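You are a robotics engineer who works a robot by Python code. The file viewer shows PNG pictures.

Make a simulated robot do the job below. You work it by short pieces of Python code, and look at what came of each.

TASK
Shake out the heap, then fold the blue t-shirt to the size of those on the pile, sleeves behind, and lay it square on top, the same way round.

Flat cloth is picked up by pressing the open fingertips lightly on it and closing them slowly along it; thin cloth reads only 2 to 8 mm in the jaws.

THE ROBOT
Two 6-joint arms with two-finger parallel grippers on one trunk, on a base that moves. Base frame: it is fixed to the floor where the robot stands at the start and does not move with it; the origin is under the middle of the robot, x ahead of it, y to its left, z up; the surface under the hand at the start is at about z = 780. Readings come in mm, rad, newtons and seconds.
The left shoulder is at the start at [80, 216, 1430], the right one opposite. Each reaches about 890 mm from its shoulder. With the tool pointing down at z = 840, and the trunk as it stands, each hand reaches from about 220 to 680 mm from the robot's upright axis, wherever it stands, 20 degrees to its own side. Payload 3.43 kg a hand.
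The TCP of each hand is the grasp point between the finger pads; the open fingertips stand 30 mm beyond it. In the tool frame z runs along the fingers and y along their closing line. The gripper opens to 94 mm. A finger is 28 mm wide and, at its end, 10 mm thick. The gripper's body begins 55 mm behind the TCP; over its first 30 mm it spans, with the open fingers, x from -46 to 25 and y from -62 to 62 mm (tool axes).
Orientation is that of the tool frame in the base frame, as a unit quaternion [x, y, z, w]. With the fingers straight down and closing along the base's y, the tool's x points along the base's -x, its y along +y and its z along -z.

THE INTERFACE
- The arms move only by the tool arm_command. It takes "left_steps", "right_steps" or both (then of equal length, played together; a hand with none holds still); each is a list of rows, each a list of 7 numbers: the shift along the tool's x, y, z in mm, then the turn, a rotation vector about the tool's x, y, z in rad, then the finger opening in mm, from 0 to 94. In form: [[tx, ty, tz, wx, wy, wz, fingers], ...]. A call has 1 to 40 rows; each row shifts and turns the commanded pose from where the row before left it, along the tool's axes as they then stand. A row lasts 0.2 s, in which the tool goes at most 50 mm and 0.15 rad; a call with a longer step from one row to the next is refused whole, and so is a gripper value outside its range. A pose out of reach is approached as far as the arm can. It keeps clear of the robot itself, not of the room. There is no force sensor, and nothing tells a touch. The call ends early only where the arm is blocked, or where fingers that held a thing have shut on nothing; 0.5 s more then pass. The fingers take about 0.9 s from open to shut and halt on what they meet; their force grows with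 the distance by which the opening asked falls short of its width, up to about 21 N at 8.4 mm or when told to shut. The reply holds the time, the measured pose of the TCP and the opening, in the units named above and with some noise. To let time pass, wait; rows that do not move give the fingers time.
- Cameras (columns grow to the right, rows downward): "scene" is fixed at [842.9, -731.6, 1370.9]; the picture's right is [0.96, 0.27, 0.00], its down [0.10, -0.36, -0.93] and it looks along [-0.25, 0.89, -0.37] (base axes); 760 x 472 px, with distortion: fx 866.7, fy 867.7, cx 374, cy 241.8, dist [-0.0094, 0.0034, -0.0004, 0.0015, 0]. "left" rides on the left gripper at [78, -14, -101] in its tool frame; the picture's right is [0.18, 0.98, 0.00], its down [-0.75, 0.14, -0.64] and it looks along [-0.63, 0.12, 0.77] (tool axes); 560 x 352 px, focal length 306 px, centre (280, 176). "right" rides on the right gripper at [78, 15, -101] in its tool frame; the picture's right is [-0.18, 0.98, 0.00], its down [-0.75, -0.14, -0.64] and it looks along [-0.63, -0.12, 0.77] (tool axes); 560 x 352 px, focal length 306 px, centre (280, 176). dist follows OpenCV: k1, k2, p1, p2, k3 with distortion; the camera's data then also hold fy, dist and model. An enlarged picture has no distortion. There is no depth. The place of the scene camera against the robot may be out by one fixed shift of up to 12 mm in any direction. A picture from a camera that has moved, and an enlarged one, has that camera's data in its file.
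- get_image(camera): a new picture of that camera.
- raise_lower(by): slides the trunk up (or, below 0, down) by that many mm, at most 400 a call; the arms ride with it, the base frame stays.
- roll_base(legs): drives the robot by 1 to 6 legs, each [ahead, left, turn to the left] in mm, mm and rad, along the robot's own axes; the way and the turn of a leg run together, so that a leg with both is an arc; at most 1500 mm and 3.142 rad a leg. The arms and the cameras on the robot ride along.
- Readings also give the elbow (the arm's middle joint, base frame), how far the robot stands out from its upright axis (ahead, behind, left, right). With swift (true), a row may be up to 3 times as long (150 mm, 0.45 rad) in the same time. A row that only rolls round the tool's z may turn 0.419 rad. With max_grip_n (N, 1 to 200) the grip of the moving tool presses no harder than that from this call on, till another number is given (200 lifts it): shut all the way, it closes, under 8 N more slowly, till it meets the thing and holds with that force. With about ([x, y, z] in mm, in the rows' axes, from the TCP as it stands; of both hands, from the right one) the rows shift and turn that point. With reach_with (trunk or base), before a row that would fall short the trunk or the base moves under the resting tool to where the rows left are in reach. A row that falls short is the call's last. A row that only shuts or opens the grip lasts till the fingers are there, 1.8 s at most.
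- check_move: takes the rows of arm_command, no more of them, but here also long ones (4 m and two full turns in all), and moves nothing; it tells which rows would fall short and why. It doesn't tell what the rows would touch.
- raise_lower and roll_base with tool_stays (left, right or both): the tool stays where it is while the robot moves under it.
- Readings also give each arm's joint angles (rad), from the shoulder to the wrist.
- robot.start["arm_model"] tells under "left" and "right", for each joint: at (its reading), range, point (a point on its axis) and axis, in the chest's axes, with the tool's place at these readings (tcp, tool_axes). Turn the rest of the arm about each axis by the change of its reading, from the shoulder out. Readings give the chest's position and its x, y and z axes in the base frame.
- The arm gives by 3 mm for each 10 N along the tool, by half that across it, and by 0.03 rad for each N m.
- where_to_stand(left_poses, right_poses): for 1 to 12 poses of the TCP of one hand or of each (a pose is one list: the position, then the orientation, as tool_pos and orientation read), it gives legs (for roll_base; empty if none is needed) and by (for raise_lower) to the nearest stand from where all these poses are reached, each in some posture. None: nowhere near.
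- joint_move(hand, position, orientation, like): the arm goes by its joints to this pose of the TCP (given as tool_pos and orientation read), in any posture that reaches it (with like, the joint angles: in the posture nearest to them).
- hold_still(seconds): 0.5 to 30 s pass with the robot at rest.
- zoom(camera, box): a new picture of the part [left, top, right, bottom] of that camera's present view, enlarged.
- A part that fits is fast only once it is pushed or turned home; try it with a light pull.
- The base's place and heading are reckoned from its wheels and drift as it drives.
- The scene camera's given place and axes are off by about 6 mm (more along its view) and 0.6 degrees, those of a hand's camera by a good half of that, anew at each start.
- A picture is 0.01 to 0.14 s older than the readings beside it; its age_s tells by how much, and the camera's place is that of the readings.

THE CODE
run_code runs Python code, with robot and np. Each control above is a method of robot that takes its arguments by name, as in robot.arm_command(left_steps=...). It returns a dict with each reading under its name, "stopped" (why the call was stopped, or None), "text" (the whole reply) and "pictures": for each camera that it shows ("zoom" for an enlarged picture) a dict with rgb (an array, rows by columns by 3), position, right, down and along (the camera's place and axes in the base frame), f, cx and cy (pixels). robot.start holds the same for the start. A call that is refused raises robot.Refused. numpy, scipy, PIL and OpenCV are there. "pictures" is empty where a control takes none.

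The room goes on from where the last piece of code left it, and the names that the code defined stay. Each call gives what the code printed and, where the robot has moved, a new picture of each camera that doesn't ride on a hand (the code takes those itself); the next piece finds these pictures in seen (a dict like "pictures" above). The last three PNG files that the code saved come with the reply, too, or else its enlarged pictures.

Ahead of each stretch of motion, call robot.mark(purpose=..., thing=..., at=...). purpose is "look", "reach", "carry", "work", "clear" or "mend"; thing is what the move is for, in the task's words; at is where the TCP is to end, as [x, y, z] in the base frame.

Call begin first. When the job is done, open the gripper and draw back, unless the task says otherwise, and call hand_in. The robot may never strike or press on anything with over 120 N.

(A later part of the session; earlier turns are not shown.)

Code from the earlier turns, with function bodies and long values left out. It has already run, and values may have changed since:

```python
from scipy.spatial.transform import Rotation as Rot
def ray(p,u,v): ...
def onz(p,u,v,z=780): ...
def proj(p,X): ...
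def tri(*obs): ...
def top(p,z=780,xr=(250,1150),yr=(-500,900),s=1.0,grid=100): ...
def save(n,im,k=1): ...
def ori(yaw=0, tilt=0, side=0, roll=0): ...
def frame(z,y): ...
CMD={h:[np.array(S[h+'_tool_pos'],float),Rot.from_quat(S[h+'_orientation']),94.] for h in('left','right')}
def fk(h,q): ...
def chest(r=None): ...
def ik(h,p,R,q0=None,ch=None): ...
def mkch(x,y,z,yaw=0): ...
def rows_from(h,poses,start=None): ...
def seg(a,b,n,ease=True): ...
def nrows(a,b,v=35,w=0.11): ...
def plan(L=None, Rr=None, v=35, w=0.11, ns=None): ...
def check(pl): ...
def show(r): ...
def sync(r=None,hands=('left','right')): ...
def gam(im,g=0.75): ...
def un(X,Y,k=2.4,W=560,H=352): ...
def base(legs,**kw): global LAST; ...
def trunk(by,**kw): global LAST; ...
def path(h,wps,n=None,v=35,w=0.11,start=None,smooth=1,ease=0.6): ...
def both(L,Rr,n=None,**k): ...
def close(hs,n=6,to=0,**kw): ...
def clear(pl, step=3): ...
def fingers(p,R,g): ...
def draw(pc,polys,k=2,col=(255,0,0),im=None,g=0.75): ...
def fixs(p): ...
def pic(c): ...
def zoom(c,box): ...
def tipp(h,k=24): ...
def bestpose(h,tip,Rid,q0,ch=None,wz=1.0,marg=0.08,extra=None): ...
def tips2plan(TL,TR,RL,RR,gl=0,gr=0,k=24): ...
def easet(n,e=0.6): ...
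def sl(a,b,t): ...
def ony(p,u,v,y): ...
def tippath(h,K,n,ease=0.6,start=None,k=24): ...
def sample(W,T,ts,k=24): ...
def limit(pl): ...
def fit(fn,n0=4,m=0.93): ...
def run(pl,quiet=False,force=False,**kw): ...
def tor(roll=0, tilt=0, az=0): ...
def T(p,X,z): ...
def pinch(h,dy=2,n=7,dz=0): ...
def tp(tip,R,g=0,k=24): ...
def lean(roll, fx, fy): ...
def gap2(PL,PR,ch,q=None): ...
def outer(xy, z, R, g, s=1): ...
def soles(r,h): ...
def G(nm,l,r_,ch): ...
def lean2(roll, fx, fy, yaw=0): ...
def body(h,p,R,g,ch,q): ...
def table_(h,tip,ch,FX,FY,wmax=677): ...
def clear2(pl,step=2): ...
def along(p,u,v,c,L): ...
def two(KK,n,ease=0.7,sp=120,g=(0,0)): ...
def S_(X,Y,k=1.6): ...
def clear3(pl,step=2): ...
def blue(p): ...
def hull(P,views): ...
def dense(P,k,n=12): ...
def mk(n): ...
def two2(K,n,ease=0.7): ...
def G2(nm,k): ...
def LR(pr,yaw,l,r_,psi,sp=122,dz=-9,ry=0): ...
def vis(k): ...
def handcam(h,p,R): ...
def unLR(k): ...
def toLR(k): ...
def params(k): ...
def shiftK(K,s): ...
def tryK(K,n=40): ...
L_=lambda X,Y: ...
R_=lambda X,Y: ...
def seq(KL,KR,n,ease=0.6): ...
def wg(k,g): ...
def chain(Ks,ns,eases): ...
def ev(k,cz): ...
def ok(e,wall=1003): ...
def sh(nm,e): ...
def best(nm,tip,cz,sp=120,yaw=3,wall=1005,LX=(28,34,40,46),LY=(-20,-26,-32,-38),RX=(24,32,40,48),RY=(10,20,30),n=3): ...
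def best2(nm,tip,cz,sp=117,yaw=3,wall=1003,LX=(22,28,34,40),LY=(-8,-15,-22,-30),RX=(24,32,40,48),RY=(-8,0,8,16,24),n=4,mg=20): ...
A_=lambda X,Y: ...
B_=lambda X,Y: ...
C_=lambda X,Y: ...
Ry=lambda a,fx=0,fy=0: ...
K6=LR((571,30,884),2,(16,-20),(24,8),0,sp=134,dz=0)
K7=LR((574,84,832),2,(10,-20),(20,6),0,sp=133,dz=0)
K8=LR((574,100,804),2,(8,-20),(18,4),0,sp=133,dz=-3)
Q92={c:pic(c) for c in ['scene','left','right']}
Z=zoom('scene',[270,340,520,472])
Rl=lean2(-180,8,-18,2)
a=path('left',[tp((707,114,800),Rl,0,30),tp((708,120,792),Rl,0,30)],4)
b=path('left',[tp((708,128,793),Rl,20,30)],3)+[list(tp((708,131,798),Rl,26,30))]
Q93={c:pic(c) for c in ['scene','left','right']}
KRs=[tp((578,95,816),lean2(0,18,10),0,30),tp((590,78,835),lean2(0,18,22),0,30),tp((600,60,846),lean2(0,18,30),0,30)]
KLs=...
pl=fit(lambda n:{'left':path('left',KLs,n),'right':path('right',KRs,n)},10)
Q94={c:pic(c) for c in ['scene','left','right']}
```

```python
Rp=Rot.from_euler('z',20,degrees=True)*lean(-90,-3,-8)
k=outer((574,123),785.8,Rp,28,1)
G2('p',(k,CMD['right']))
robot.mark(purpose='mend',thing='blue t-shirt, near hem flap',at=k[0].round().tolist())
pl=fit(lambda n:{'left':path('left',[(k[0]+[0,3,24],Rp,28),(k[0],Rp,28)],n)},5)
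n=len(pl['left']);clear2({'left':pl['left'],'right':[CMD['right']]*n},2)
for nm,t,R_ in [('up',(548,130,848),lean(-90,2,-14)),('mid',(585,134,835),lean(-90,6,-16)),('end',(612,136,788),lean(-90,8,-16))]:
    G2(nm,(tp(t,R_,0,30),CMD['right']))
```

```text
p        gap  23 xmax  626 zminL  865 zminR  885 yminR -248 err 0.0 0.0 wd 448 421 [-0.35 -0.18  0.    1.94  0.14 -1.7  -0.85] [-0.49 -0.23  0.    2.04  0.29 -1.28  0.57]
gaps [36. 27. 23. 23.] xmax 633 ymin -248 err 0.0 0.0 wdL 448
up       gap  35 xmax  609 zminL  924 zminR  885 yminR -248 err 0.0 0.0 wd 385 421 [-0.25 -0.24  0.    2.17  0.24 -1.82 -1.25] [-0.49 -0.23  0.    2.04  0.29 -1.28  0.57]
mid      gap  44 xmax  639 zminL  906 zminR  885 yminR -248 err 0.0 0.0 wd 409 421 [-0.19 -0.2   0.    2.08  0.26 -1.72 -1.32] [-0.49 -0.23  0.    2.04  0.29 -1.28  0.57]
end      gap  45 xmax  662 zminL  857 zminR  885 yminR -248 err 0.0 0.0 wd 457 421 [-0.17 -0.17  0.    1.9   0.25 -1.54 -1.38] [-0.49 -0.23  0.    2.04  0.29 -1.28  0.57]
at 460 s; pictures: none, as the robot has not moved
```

```python
r=run(pl);soles(r,'left')
Q95=pic('left');save('a',gam(Q95['rgb'][::-1,::-1].copy()),2.4)
```

```text
t 461.6 stopped: None
left [561.1, 123.8, 816.4] err [ 0.2  1.1 -0.1] 0.004 grip 26.1 q [-0.344, -0.183, 0.0, 1.939, 0.138, -1.707, -0.85]
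right [590.0, 46.7, 870.3] err [-0.7  1.  -0.4] 0.007 grip 6.7 q [-0.503, -0.23, 0.0, 2.044, 0.278, -1.276, 0.579]
base [210.1, 37.8, -0.001] chest [208.7, 36.9, 1360.3]
left +y sole [577.1 125.2 785.8] -y sole [545.  113.7 787.6]
at 462 s; pictures: scene, a.png
```

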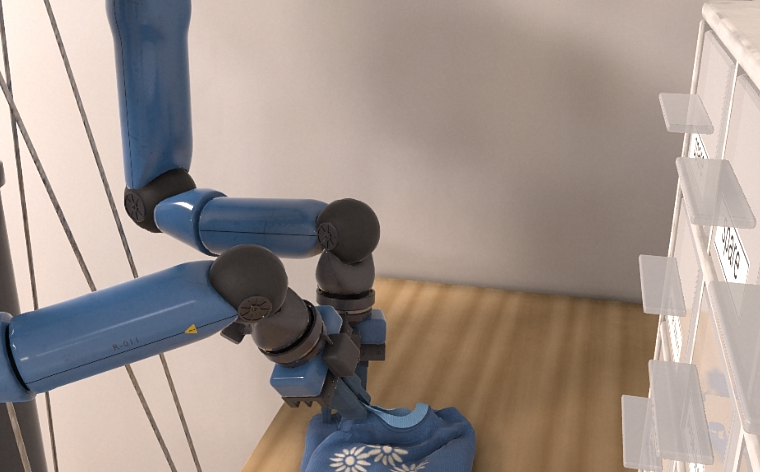

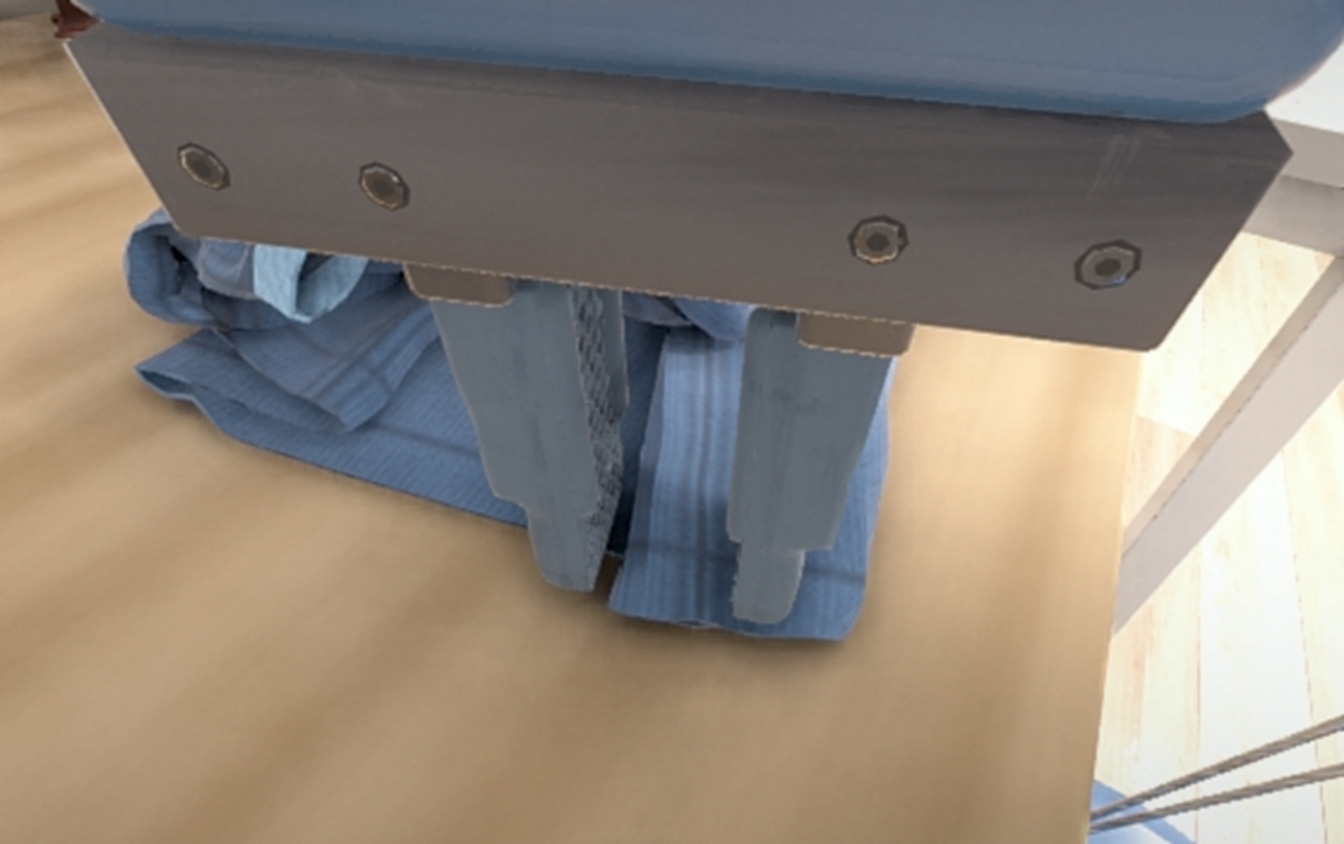

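```python
robot.mark(purpose='mend',thing='blue t-shirt, near hem flap',at=[556,136,862])
r=run({'left':pinch('left',dy=-4,n=5,dz=-0.5)})
t0=tipp('left',30);print(t0)
Ry=lambda a,fx=0,fy=0:Rot.from_euler('z',a,degrees=True)*lean(-90,fx,fy)
W=[tp((552,121,810),Ry(16,-2,-11),0,30),tp((552,127,836),Ry(10,0,-14),0,30)]
pl=fit(lambda n:{'left':path('left',W,n)},5)
r=run(pl)
Q96=pic('left');save('a',gam(Q96['rgb'][::-1,::-1].copy()),2.4)
save('c',gam(top(Q96,784,(480,780),(-60,200),2.5,20)))
```

```text
t 468.5 stopped: None
left [556.6, 122.4, 816.7] err [-0.5  1.   0.5] 0.003 grip 2.3 q [-0.351, -0.194, 0.0, 1.95, 0.145, -1.703, -0.843]
right [589.9, 46.7, 870.3] err [-0.8  1.  -0.4] 0.007 grip 6.7 q [-0.503, -0.23, 0.0, 2.044, 0.278, -1.276, 0.579]
base [210.1, 37.8, -0.001] chest [208.6, 37.0, 1360.3]
[557.08621353 116.91377561 786.49981888]
t 470.1 stopped: None
left [550.4, 135.1, 865.7] err [-0.3  1.   0.6] 0.002 grip 2.3 q [-0.262, -0.244, 0.0, 2.136, 0.223, -1.778, -1.073]
right [589.9, 46.7, 870.4] err [-0.8  1.  -0.3] 0.007 grip 6.7 q [-0.503, -0.23, 0.0, 2.044, 0.278, -1.276, 0.579]
base [210.1, 37.8, -0.001] chest [208.7, 36.9, 1360.3]
at 470 s; pictures: scene, a.png, c.png
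```

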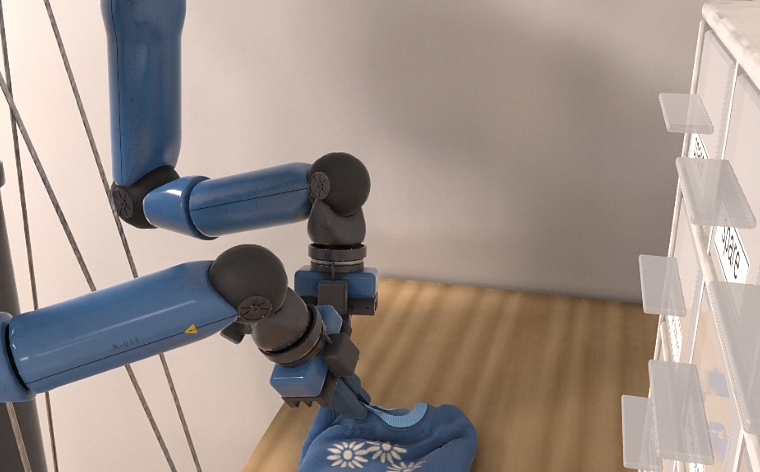

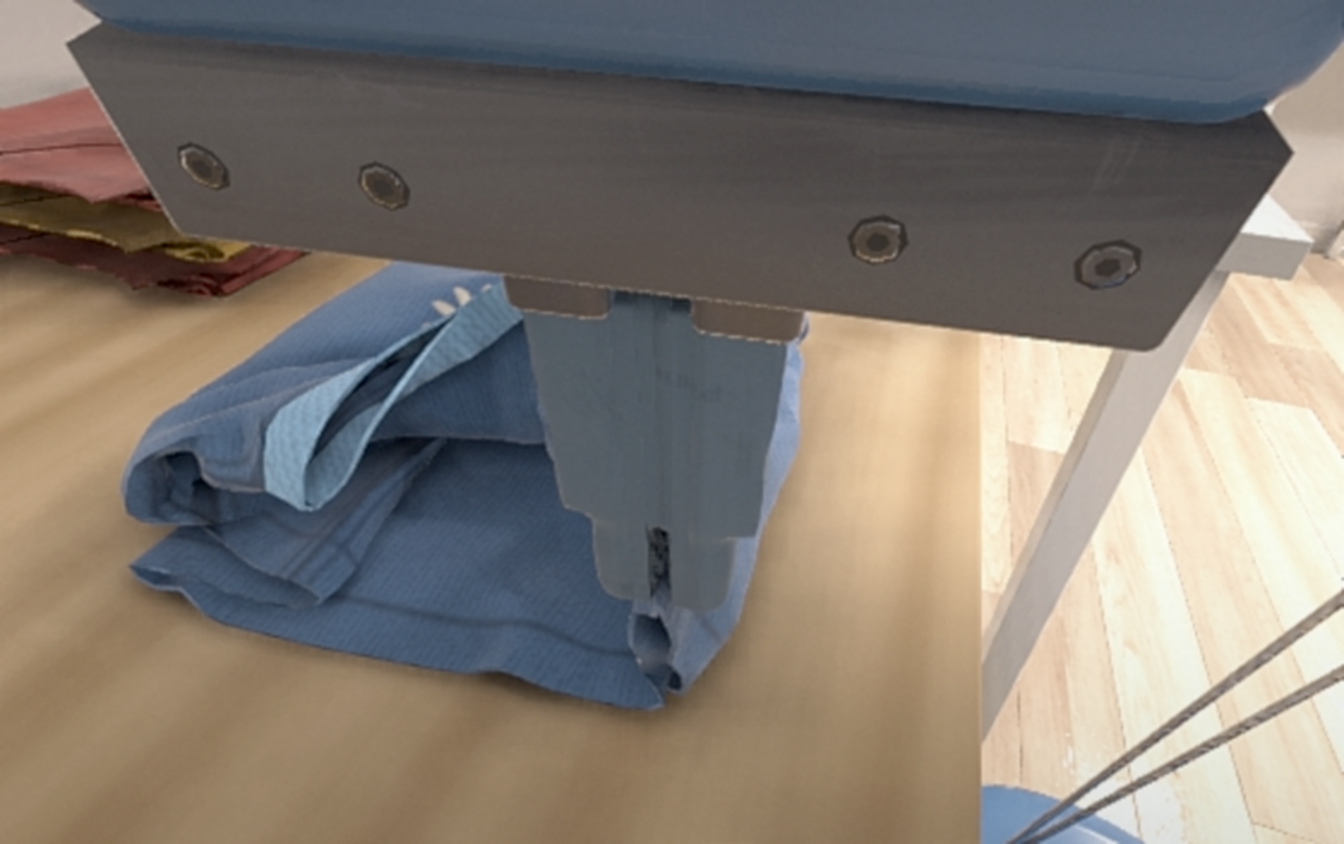

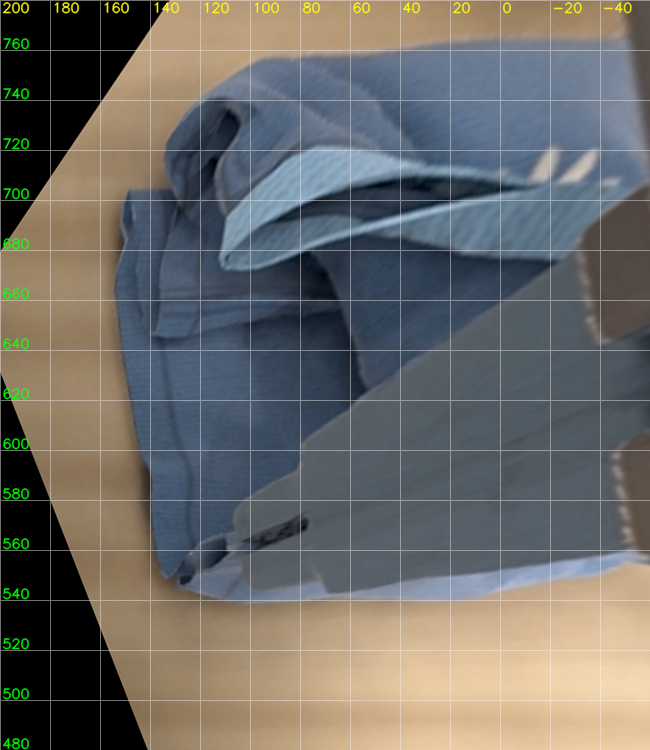

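```python
robot.mark(purpose='mend',thing='blue t-shirt, near hem flap',at=[598,141,817])
W=[tp((572,130,833),Ry(8,4,-14),0,30),tp((592,132,812),Ry(6,9,-13),0,30),tp((600,133,789.5),Ry(6,12,-11),0,30)]
pl=fit(lambda n:{'left':path('left',W,n)},7)
n=len(pl['left']);clear2({'left':pl['left'],'right':[CMD['right']]*n},2)
r=run(pl)
Q97=pic('left');save('a',gam(Q97['rgb'][::-1,::-1].copy()),2.4)
save('c',gam(top(Q97,786,(480,780),(-60,200),2.5,20)))
```

```text
gaps [33. 35. 39. 34. 34.] xmax 641 ymin -248 err 0.0 0.0 wdL 438
t 472.3 stopped: None
left [593.0, 139.0, 818.2] err [-0.2  1.  -0.1] 0.003 grip 2.3 q [-0.291, -0.241, 0.0, 1.976, 0.098, -1.466, -1.169]
right [590.0, 46.6, 870.3] err [-0.7  0.9 -0.4] 0.007 grip 6.7 q [-0.503, -0.23, 0.0, 2.044, 0.278, -1.276, 0.579]
base [210.1, 37.8, -0.001] chest [208.8, 36.9, 1360.3]
at 472 s; pictures: scene, a.png, c.png
```

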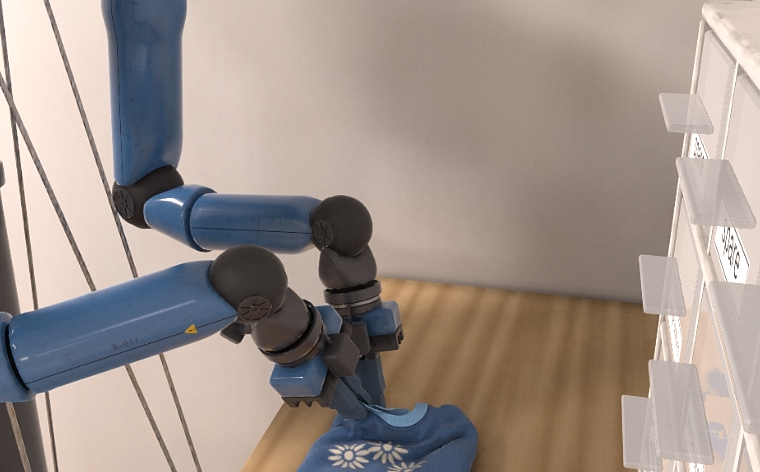

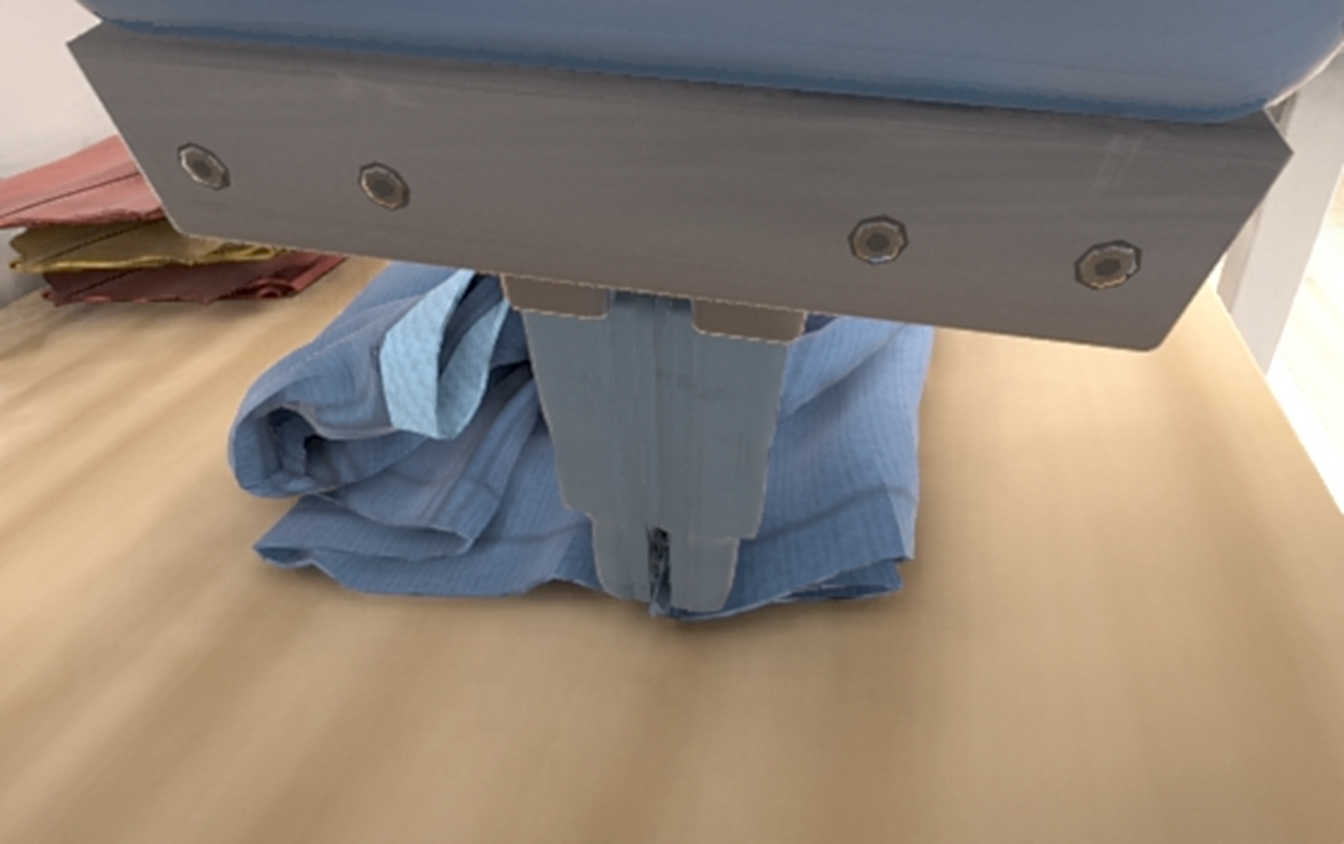

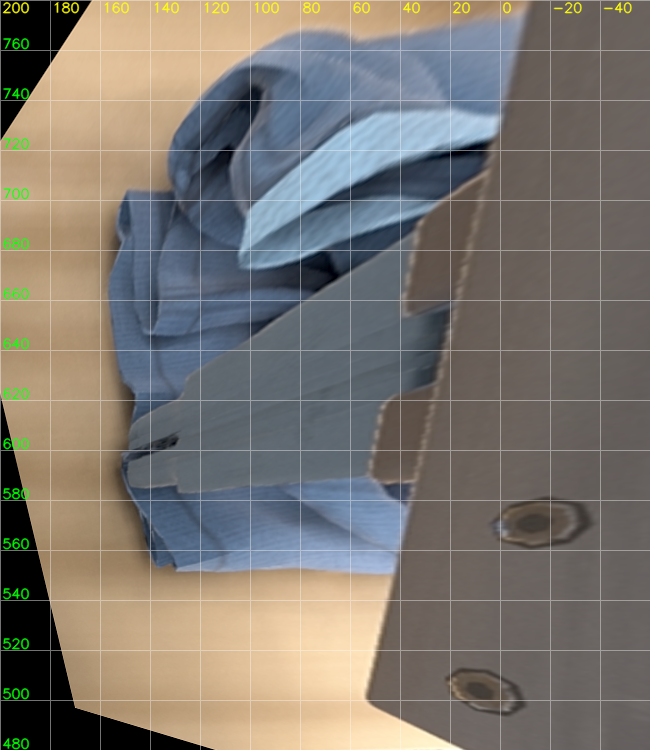

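```python
robot.mark(purpose='clear',thing='blue t-shirt, near hem flap',at=[600,145,835])
Rc=CMD['left'][1]
a=path('left',[tp((605,133,791),Rc,14,30)],2)+[list(tp((607,136,801),Rc,18,30))]
r=run({'left':a})
KLs=[tp((615,156,828),Ry(0,8,-14),24,30),tp((670,185,852),lean(-130,6,-16),40,30),tp((716,190,862),lean2(-166,2,-20),52,30)]
KRs=[tp((596,70,846),lean2(0,18,27),0,30),tp((584,104,830),lean2(0,16,12),0,30),tp((578,122,802),lean2(0,12,-3),0,30)]
for i in range(3): G2(str(i),(KLs[i],KRs[i]))
pl=fit(lambda n:{'left':path('left',KLs,n),'right':path('right',KRs,n)},10)
print(len(pl['left']));clear2(pl,2)
G2('Rpinch',(KLs[-1],tp((578,138,784),lean2(0,8,-9),54,30)))
```

```text
t 473.7 stopped: None
left [600.1, 142.1, 830.2] err [-0.1  1.1  0.4] 0.003 grip 18.4 q [-0.272, -0.222, 0.0, 1.997, 0.103, -1.508, -1.183]
right [589.9, 46.6, 870.3] err [-0.8  0.9 -0.4] 0.007 grip 6.7 q [-0.503, -0.23, 0.0, 2.044, 0.278, -1.276, 0.579]
base [210.1, 37.8, -0.001] chest [208.7, 36.9, 1360.3]
0        gap  54 xmax  665 zminL  898 zminR  889 yminR -247 err 0.0 0.0 wd 426 421 [-0.13 -0.15  0.    2.02  0.22 -1.69 -1.39] [-0.56 -0.21  0.    2.04  0.21 -1.31  0.64]
1        gap  60 xmax  725 zminL  917 zminR  894 yminR -227 err 0.0 0.0 wd 456 453 [-0.    0.03  0.    1.91  0.29 -1.81 -2.18] [-0.8  -0.06  0.    1.92 -0.06 -1.52  0.82]
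2        gap  34 xmax  817 zminL  922 zminR  878 yminR -227 err 0.0 0.0 wd 503 514 [ 0.05  0.2   0.    1.71  0.37 -1.87 -2.82] [-0.92  0.11  0.    1.66 -0.2  -1.68  0.88]
14
gaps [46. 50. 46. 52. 66. 56. 39. 34.] xmax 817 ymin -248 err 0.0 0.0 wdL 503
Rpinch   gap  -7 xmax  817 zminL  922 zminR  856 yminR -227 err 0.0 0.0 wd 503 558 [ 0.05  0.2   0.    1.71  0.37 -1.87 -2.82] [-0.94  0.23  0.    1.45 -0.21 -1.72  0.9 ]
at 474 s; pictures: scene
```

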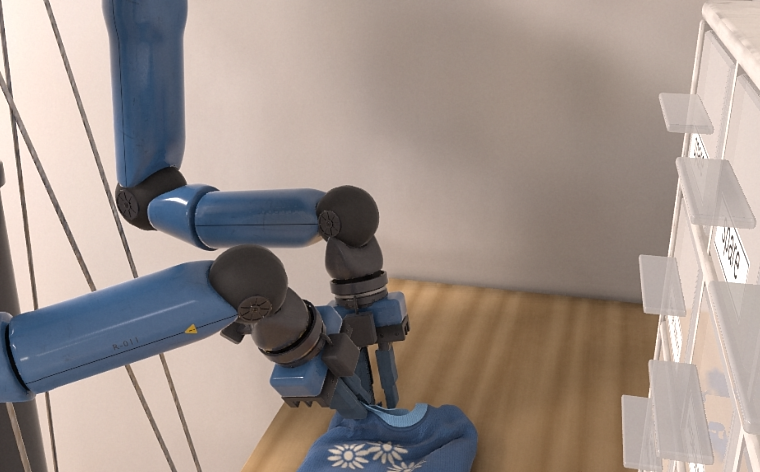

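```python
KLs=[tp((615,156,828),Ry(0,8,-14),24,30),tp((665,200,852),lean(-122,6,-16),40,30),tp((712,232,866),lean2(-150,4,-20),52,30)]
G2('Rpinch',(KLs[-1],tp((578,138,784),lean2(0,8,-9),54,30)))
pl=fit(lambda n:{'left':path('left',KLs,n),'right':path('right',KRs,n)},10)
print(len(pl['left']));clear2(pl,2)
robot.mark(purpose='work',thing='blue t-shirt, near shoulder',at=KRs[-1][0].round().tolist())
r=run(pl)
Q98={c:pic(c) for c in ['scene','left','right']}
save('a',np.vstack([gam(Q98['left']['rgb'][::-1,::-1].copy()),gam(Q98['right']['rgb'])]),1.8)
Z=zoom('scene',[270,340,520,472]);save('b',gam(Z['rgb']),1.6)
save('c',np.hstack([gam(top(Q98['left'],788,(480,780),(-100,220),2.1,20)),gam(top(Q98['right'],788,(480,780),(-100,220),2.1,20))]))
```

```text
Rpinch   gap  19 xmax  795 zminL  926 zminR  856 yminR -227 err 0.0 0.0 wd 494 558 [ 0.15  0.18  0.    1.75  0.37 -1.88 -2.63] [-0.94  0.23  0.    1.45 -0.21 -1.72  0.9 ]
12
gaps [45. 48. 50. 65. 78. 62. 58.] xmax 795 ymin -248 err 0.0 0.0 wdL 494
t 476.7 stopped: None
left [709.8, 243.0, 894.2] err [-0.1  0.8  0.1] 0.004 grip 52.0 q [0.154, 0.178, 0.0, 1.749, 0.375, -1.888, -2.632]
right [571.5, 124.1, 831.2] err [-0.3  0.6 -0.1] 0.004 grip 6.7 q [-0.92, 0.11, 0.0, 1.663, -0.201, -1.677, 0.881]
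base [210.1, 37.8, -0.001] chest [208.6, 36.7, 1360.3]
at 477 s; pictures: scene, a.png, b.png, c.png
```

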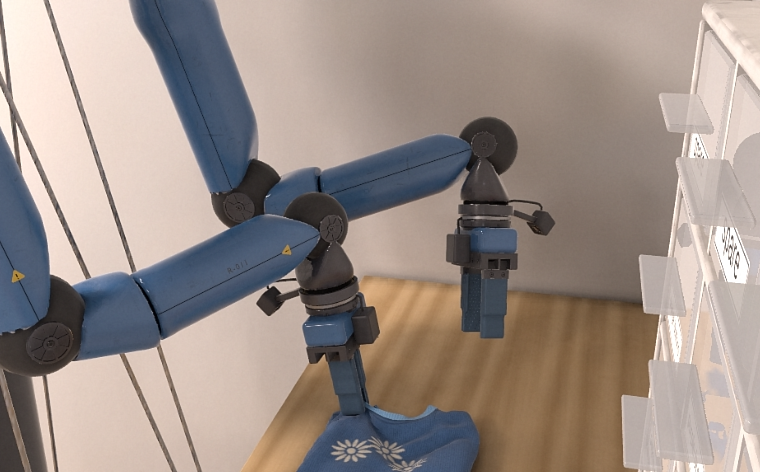

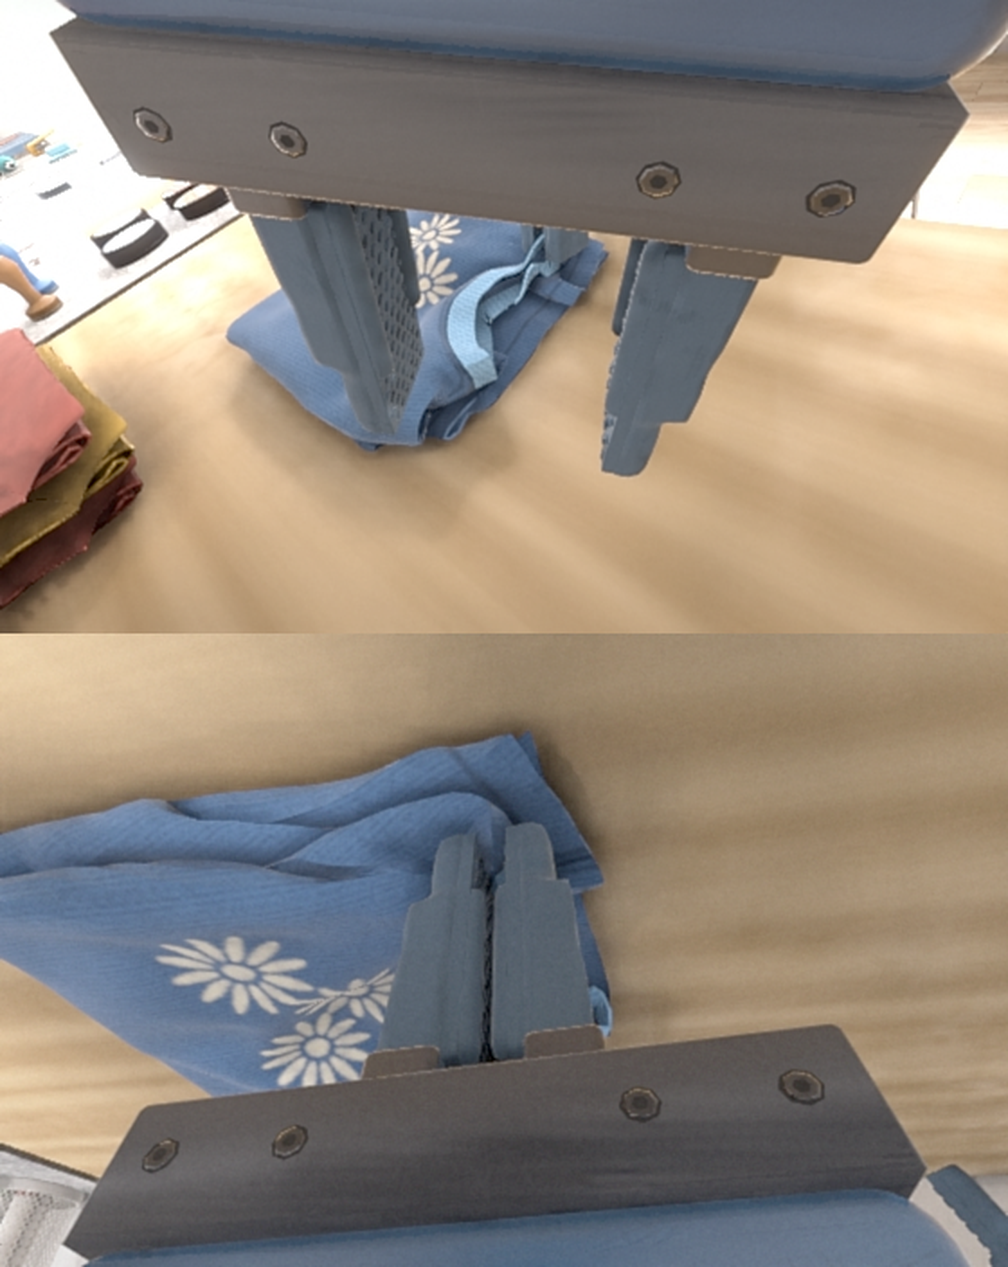

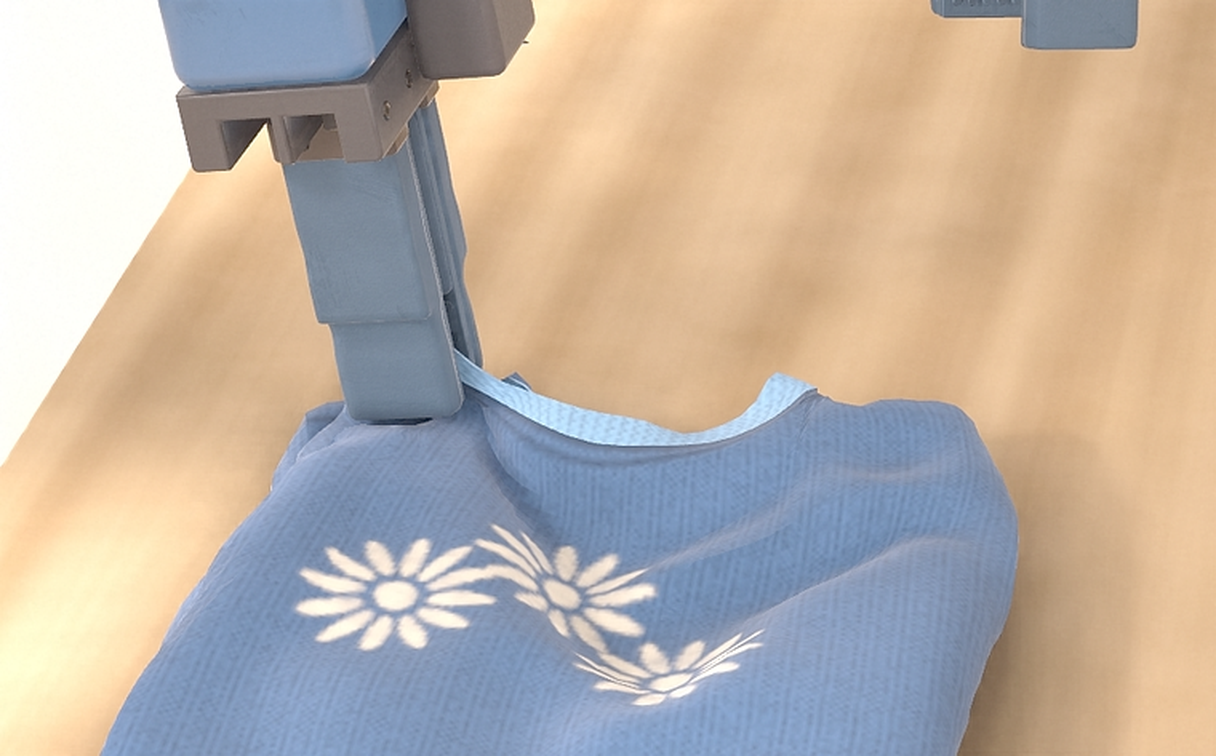

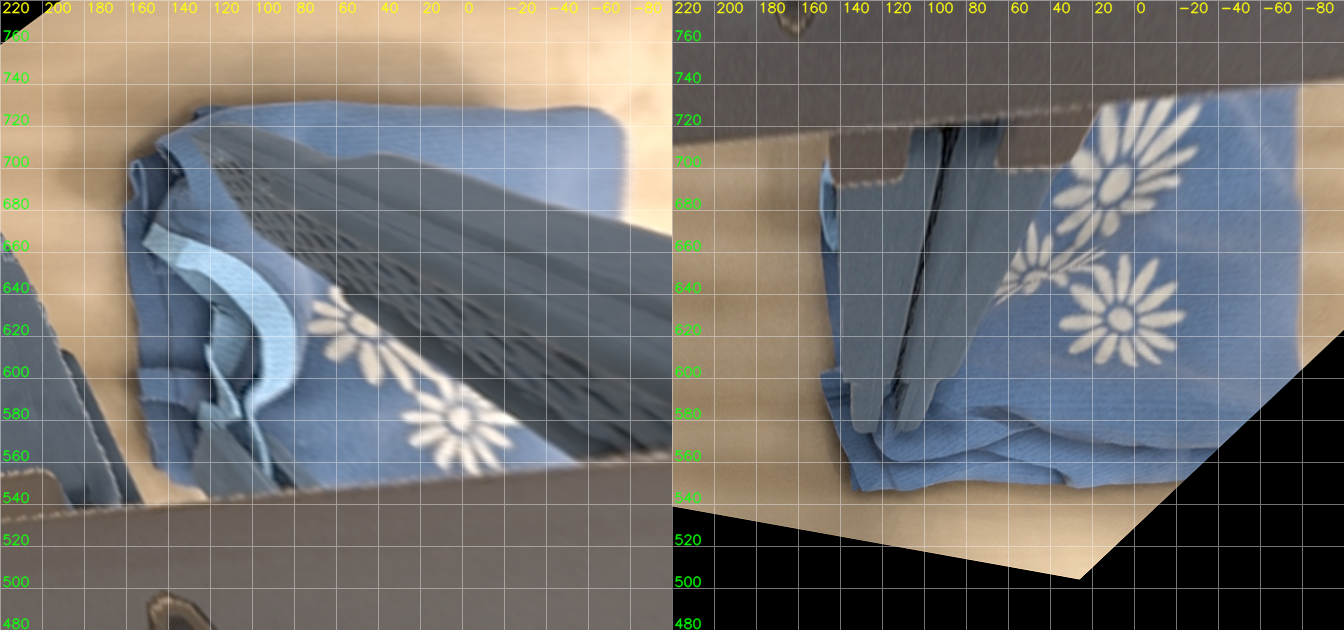

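```python
Rr=lean2(0,7,-9.5,5)
k=outer((577,157),779.0,Rr,48,1)
print(k[0],(k[0]+Rr.apply([0,29,30])).round(1),(k[0]+Rr.apply([0,-29,30])).round(1),(k[0]+Rr.apply([0,-24,30])).round(1))
G2('Rp',(CMD['left'],k))
robot.mark(purpose='clear',thing='blue t-shirt, near shoulder',at=[574,136,842])
a=path('right',[tp((578,125,795),lean2(0,10,-6,2),0,30)],2)
a+=path('right',[tp((578,136,795),lean2(0,9,-7,3),26,30)],3,start=a[-1])
a+=path('right',[tp((578,142,803),lean2(0,8,-8,4),38,30),(k[0]+[0,3,32],Rr,48)],3,start=a[-1])
print(limit({'right':a}))
r=run({'right':a})
Q99={c:pic(c) for c in ['left','right']}
save('a',gam(Q99['right']['rgb']),2.4)
Z=zoom('left',[150,140,400,297]);save('b',gam(Z['rgb'][::-1,::-1].copy()),2)
save('c',np.hstack([gam(top(Q99['left'],790,(520,760),(20,200),3.2,20)),gam(top(Q99['right'],790,(520,760),(20,200),3.2,20))]))
```

```text
[574.99255436 137.99639166 813.15439992] [576.6 161.9 779. ] [581.6 104.9 788.6] [581.1 109.8 787.7]
Rp       gap  24 xmax  795 zminL  926 zminR  855 yminR -227 err 0.0 0.0 wd 494 556 [ 0.15  0.18  0.    1.75  0.37 -1.88 -2.63] [-0.93  0.22  0.    1.46 -0.2  -1.72  0.81]
0.2353860777422362
t 478.7 stopped: None
left [710.0, 243.0, 894.1] err [ 0.1  0.8 -0. ] 0.003 grip 52.0 q [0.152, 0.178, 0.0, 1.749, 0.375, -1.888, -2.63]
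right [574.4, 141.2, 845.0] err [-0.6  0.2 -0.2] 0.006 grip 47.7 q [-0.939, 0.229, 0.0, 1.552, -0.206, -1.82, 0.796]
base [210.1, 37.8, -0.001] chest [208.8, 37.0, 1360.3]
at 479 s; pictures: scene, a.png, b.png, c.png
```

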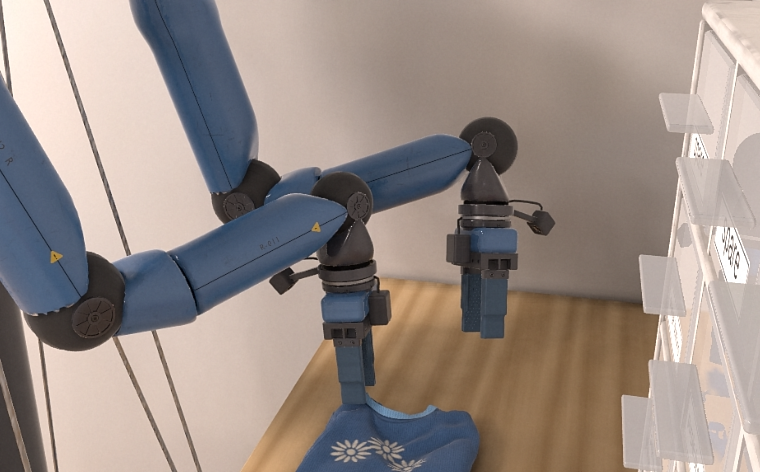

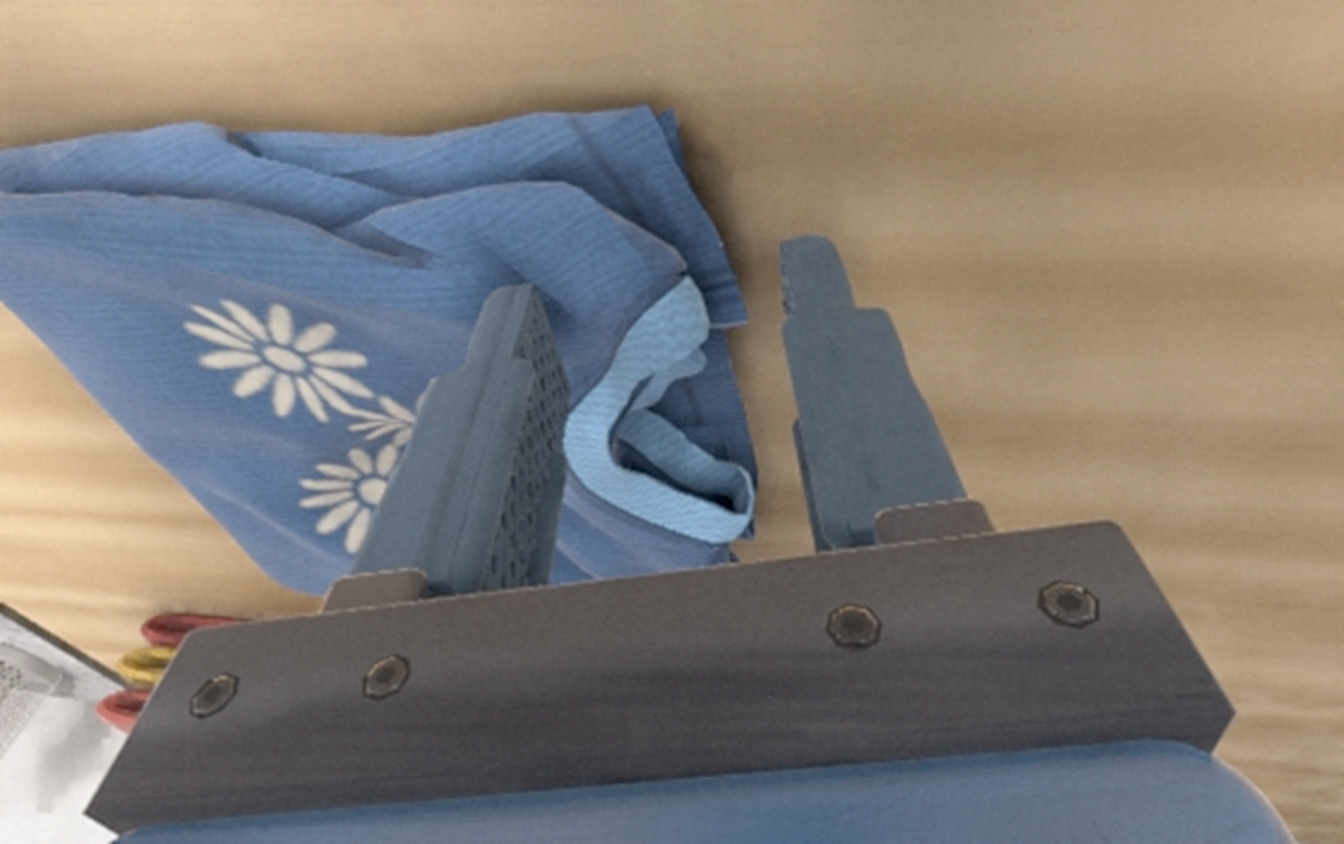

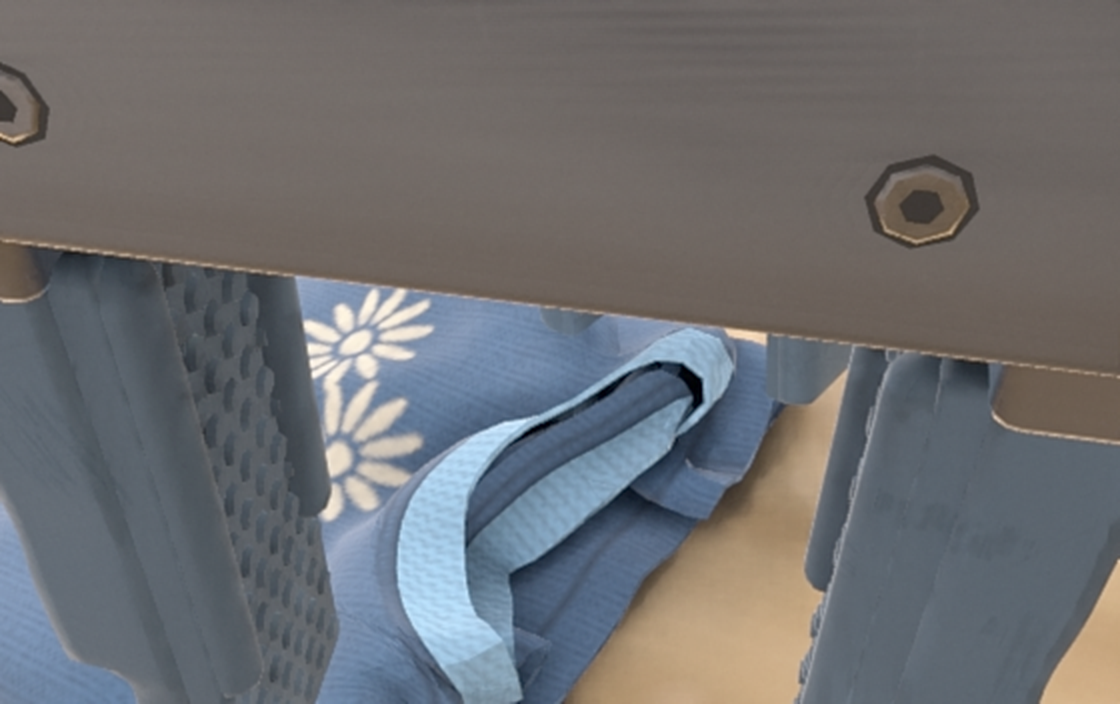

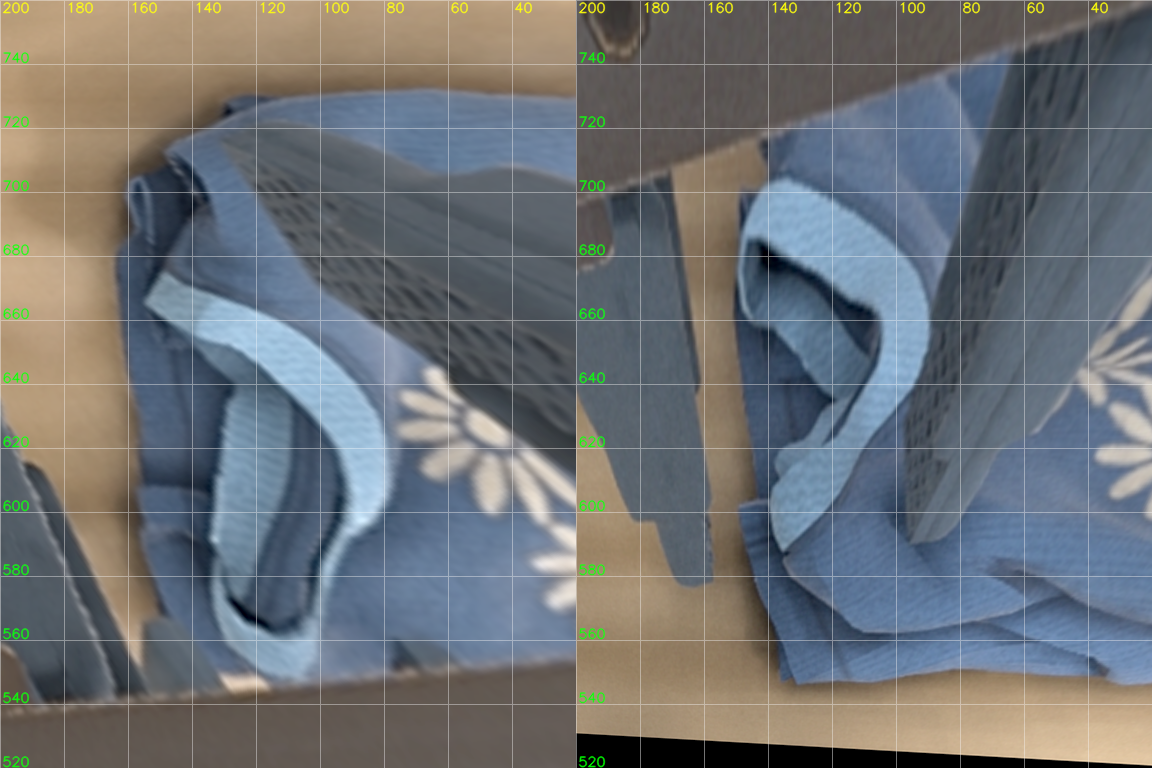

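```python
Rr=lean2(0,6,-9.5,6)
k=outer((577,155),778.5,Rr,53,1)
print(k[0],(k[0]+Rr.apply([0,31,30])).round(1),(k[0]+Rr.apply([0,-31,30])).round(1),(k[0]+Rr.apply([0,-26.5,30])).round(1))
robot.mark(purpose='reach',thing='blue t-shirt, open end near corner',at=k[0].round().tolist())
a=path('right',[(k[0]+[0,1,20],Rr,53),k],5)
r=run({'right':a});soles(r,'right')
Q100={c:pic(c) for c in ['left','right']}
save('a',gam(Q100['right']['rgb']),2.4)
Z=zoom('left',[150,140,400,297]);save('b',gam(Z['rgb'][::-1,::-1].copy()),2)
```

```text
[576.09861007 133.57615231 813.12547836] [576.5 159.4 778.6] [582.9  98.6 788.8] [582.5 103.  788.1]
t 480.1 stopped: None
left [709.2, 242.4, 894.7] err [-0.7  0.2  0.6] 0.002 grip 52.0 q [0.152, 0.178, 0.0, 1.749, 0.375, -1.887, -2.63]
right [575.9, 134.8, 816.5] err [-0.2  1.2  3.4] 0.001 grip 52.2 q [-0.923, 0.22, 0.0, 1.473, -0.194, -1.74, 0.778]
base [210.1, 37.7, -0.001] chest [207.5, 36.1, 1360.5]
right +y sole [576.5 159.8 782.1] -y sole [582.6 100.7 792.1]
at 480 s; pictures: scene, a.png, b.png
```

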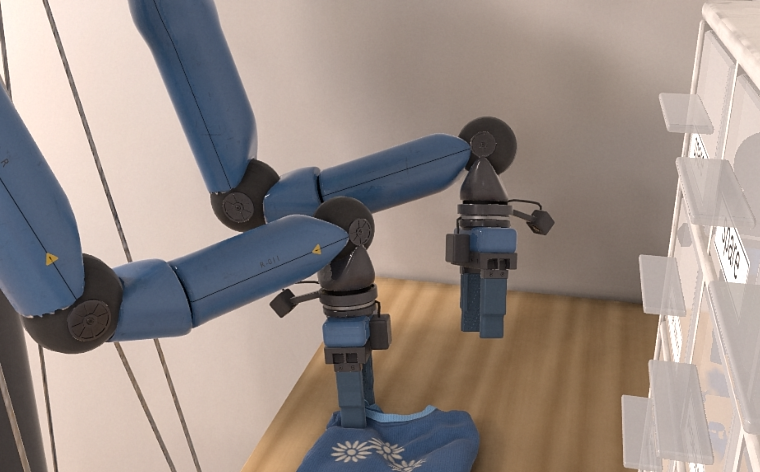

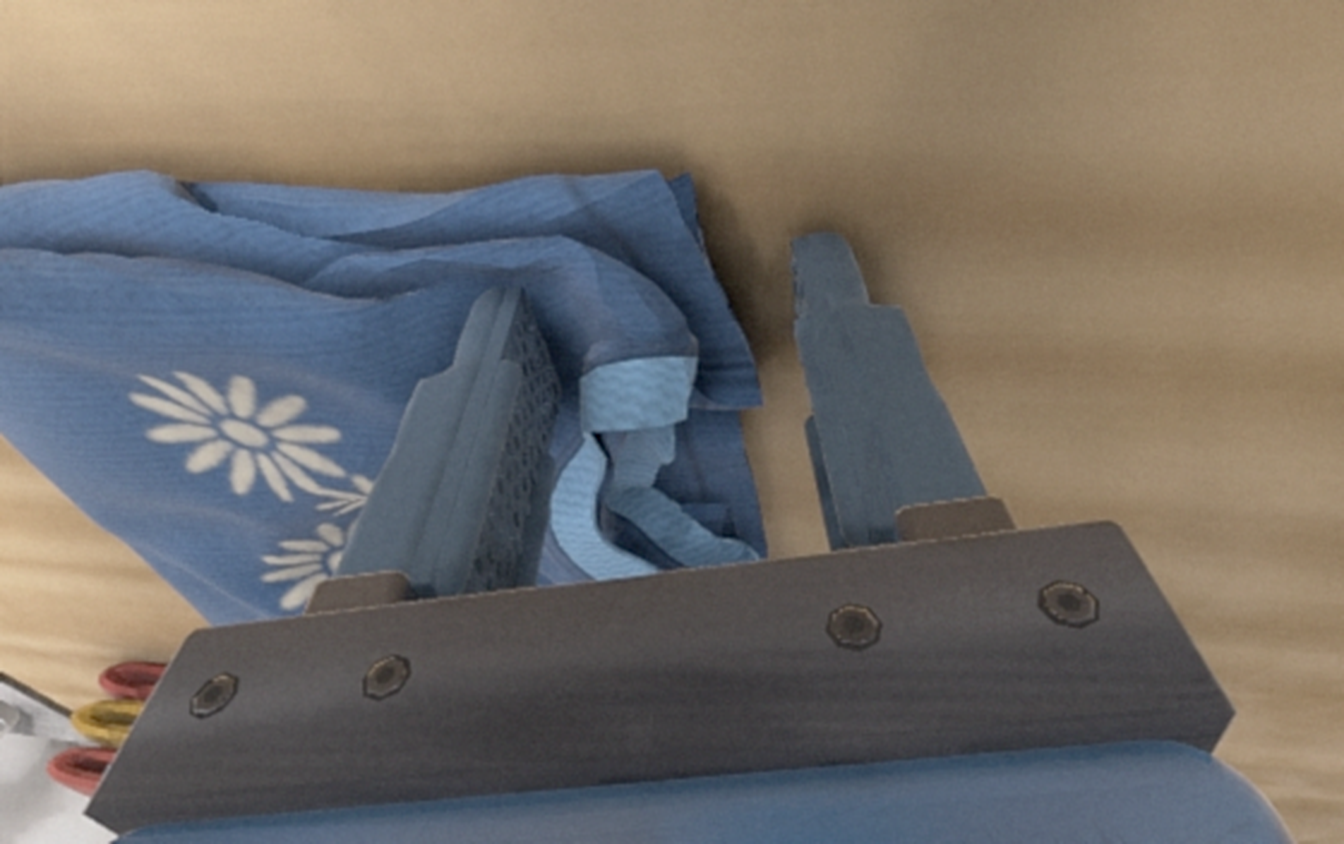

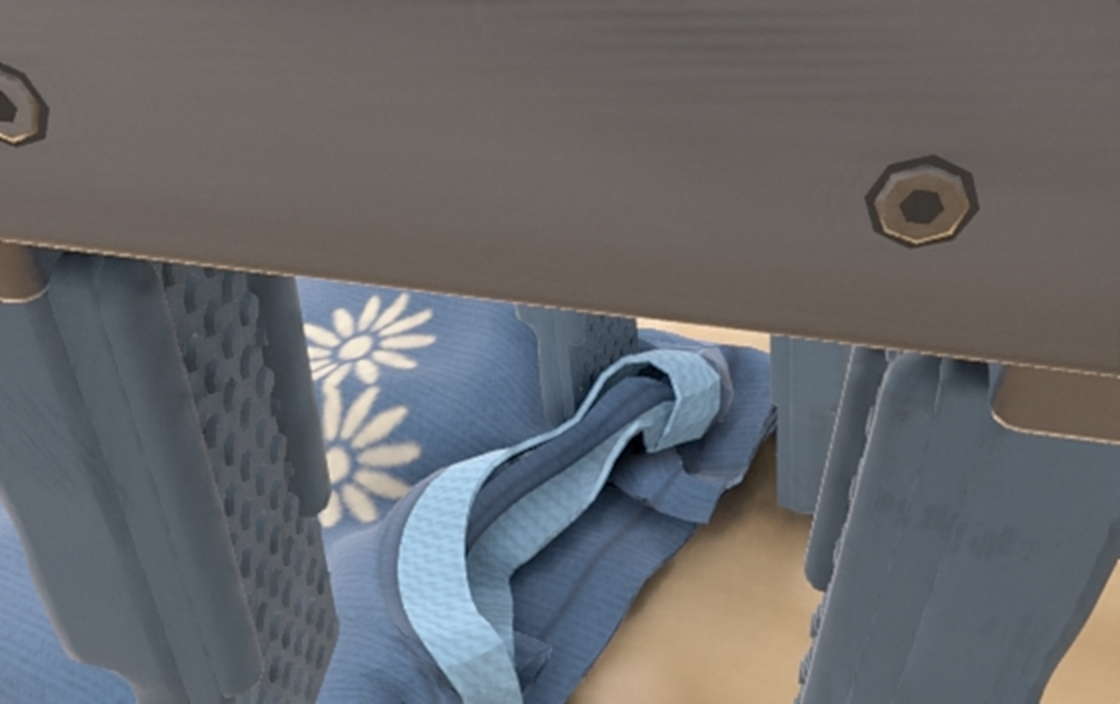

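```python
r=run({'right':pinch('right',dy=-20,n=9,dz=-1.5)});soles(r,'right')
Q101={c:pic(c) for c in ['left','right']}
save('a',gam(Q101['right']['rgb']),2.4)
Z=zoom('left',[150,140,400,297]);save('b',gam(Z['rgb'][::-1,::-1].copy()),2)
```

```text
t 482.3 stopped: None
left [709.5, 243.3, 894.3] err [-0.4  1.1  0.2] 0.002 grip 52.0 q [0.152, 0.178, 0.0, 1.749, 0.375, -1.888, -2.63]
right [578.3, 116.9, 818.2] err [0.1 2.9 3.3] 0.002 grip 7.9 q [-0.892, 0.182, 0.0, 1.532, -0.195, -1.752, 0.742]
base [210.1, 37.8, -0.001] chest [208.1, 37.3, 1360.4]
right +y sole [581.1 120.1 787.5] -y sole [582.8 104.5 790.1]
at 484 s; pictures: scene, a.png, b.png
```

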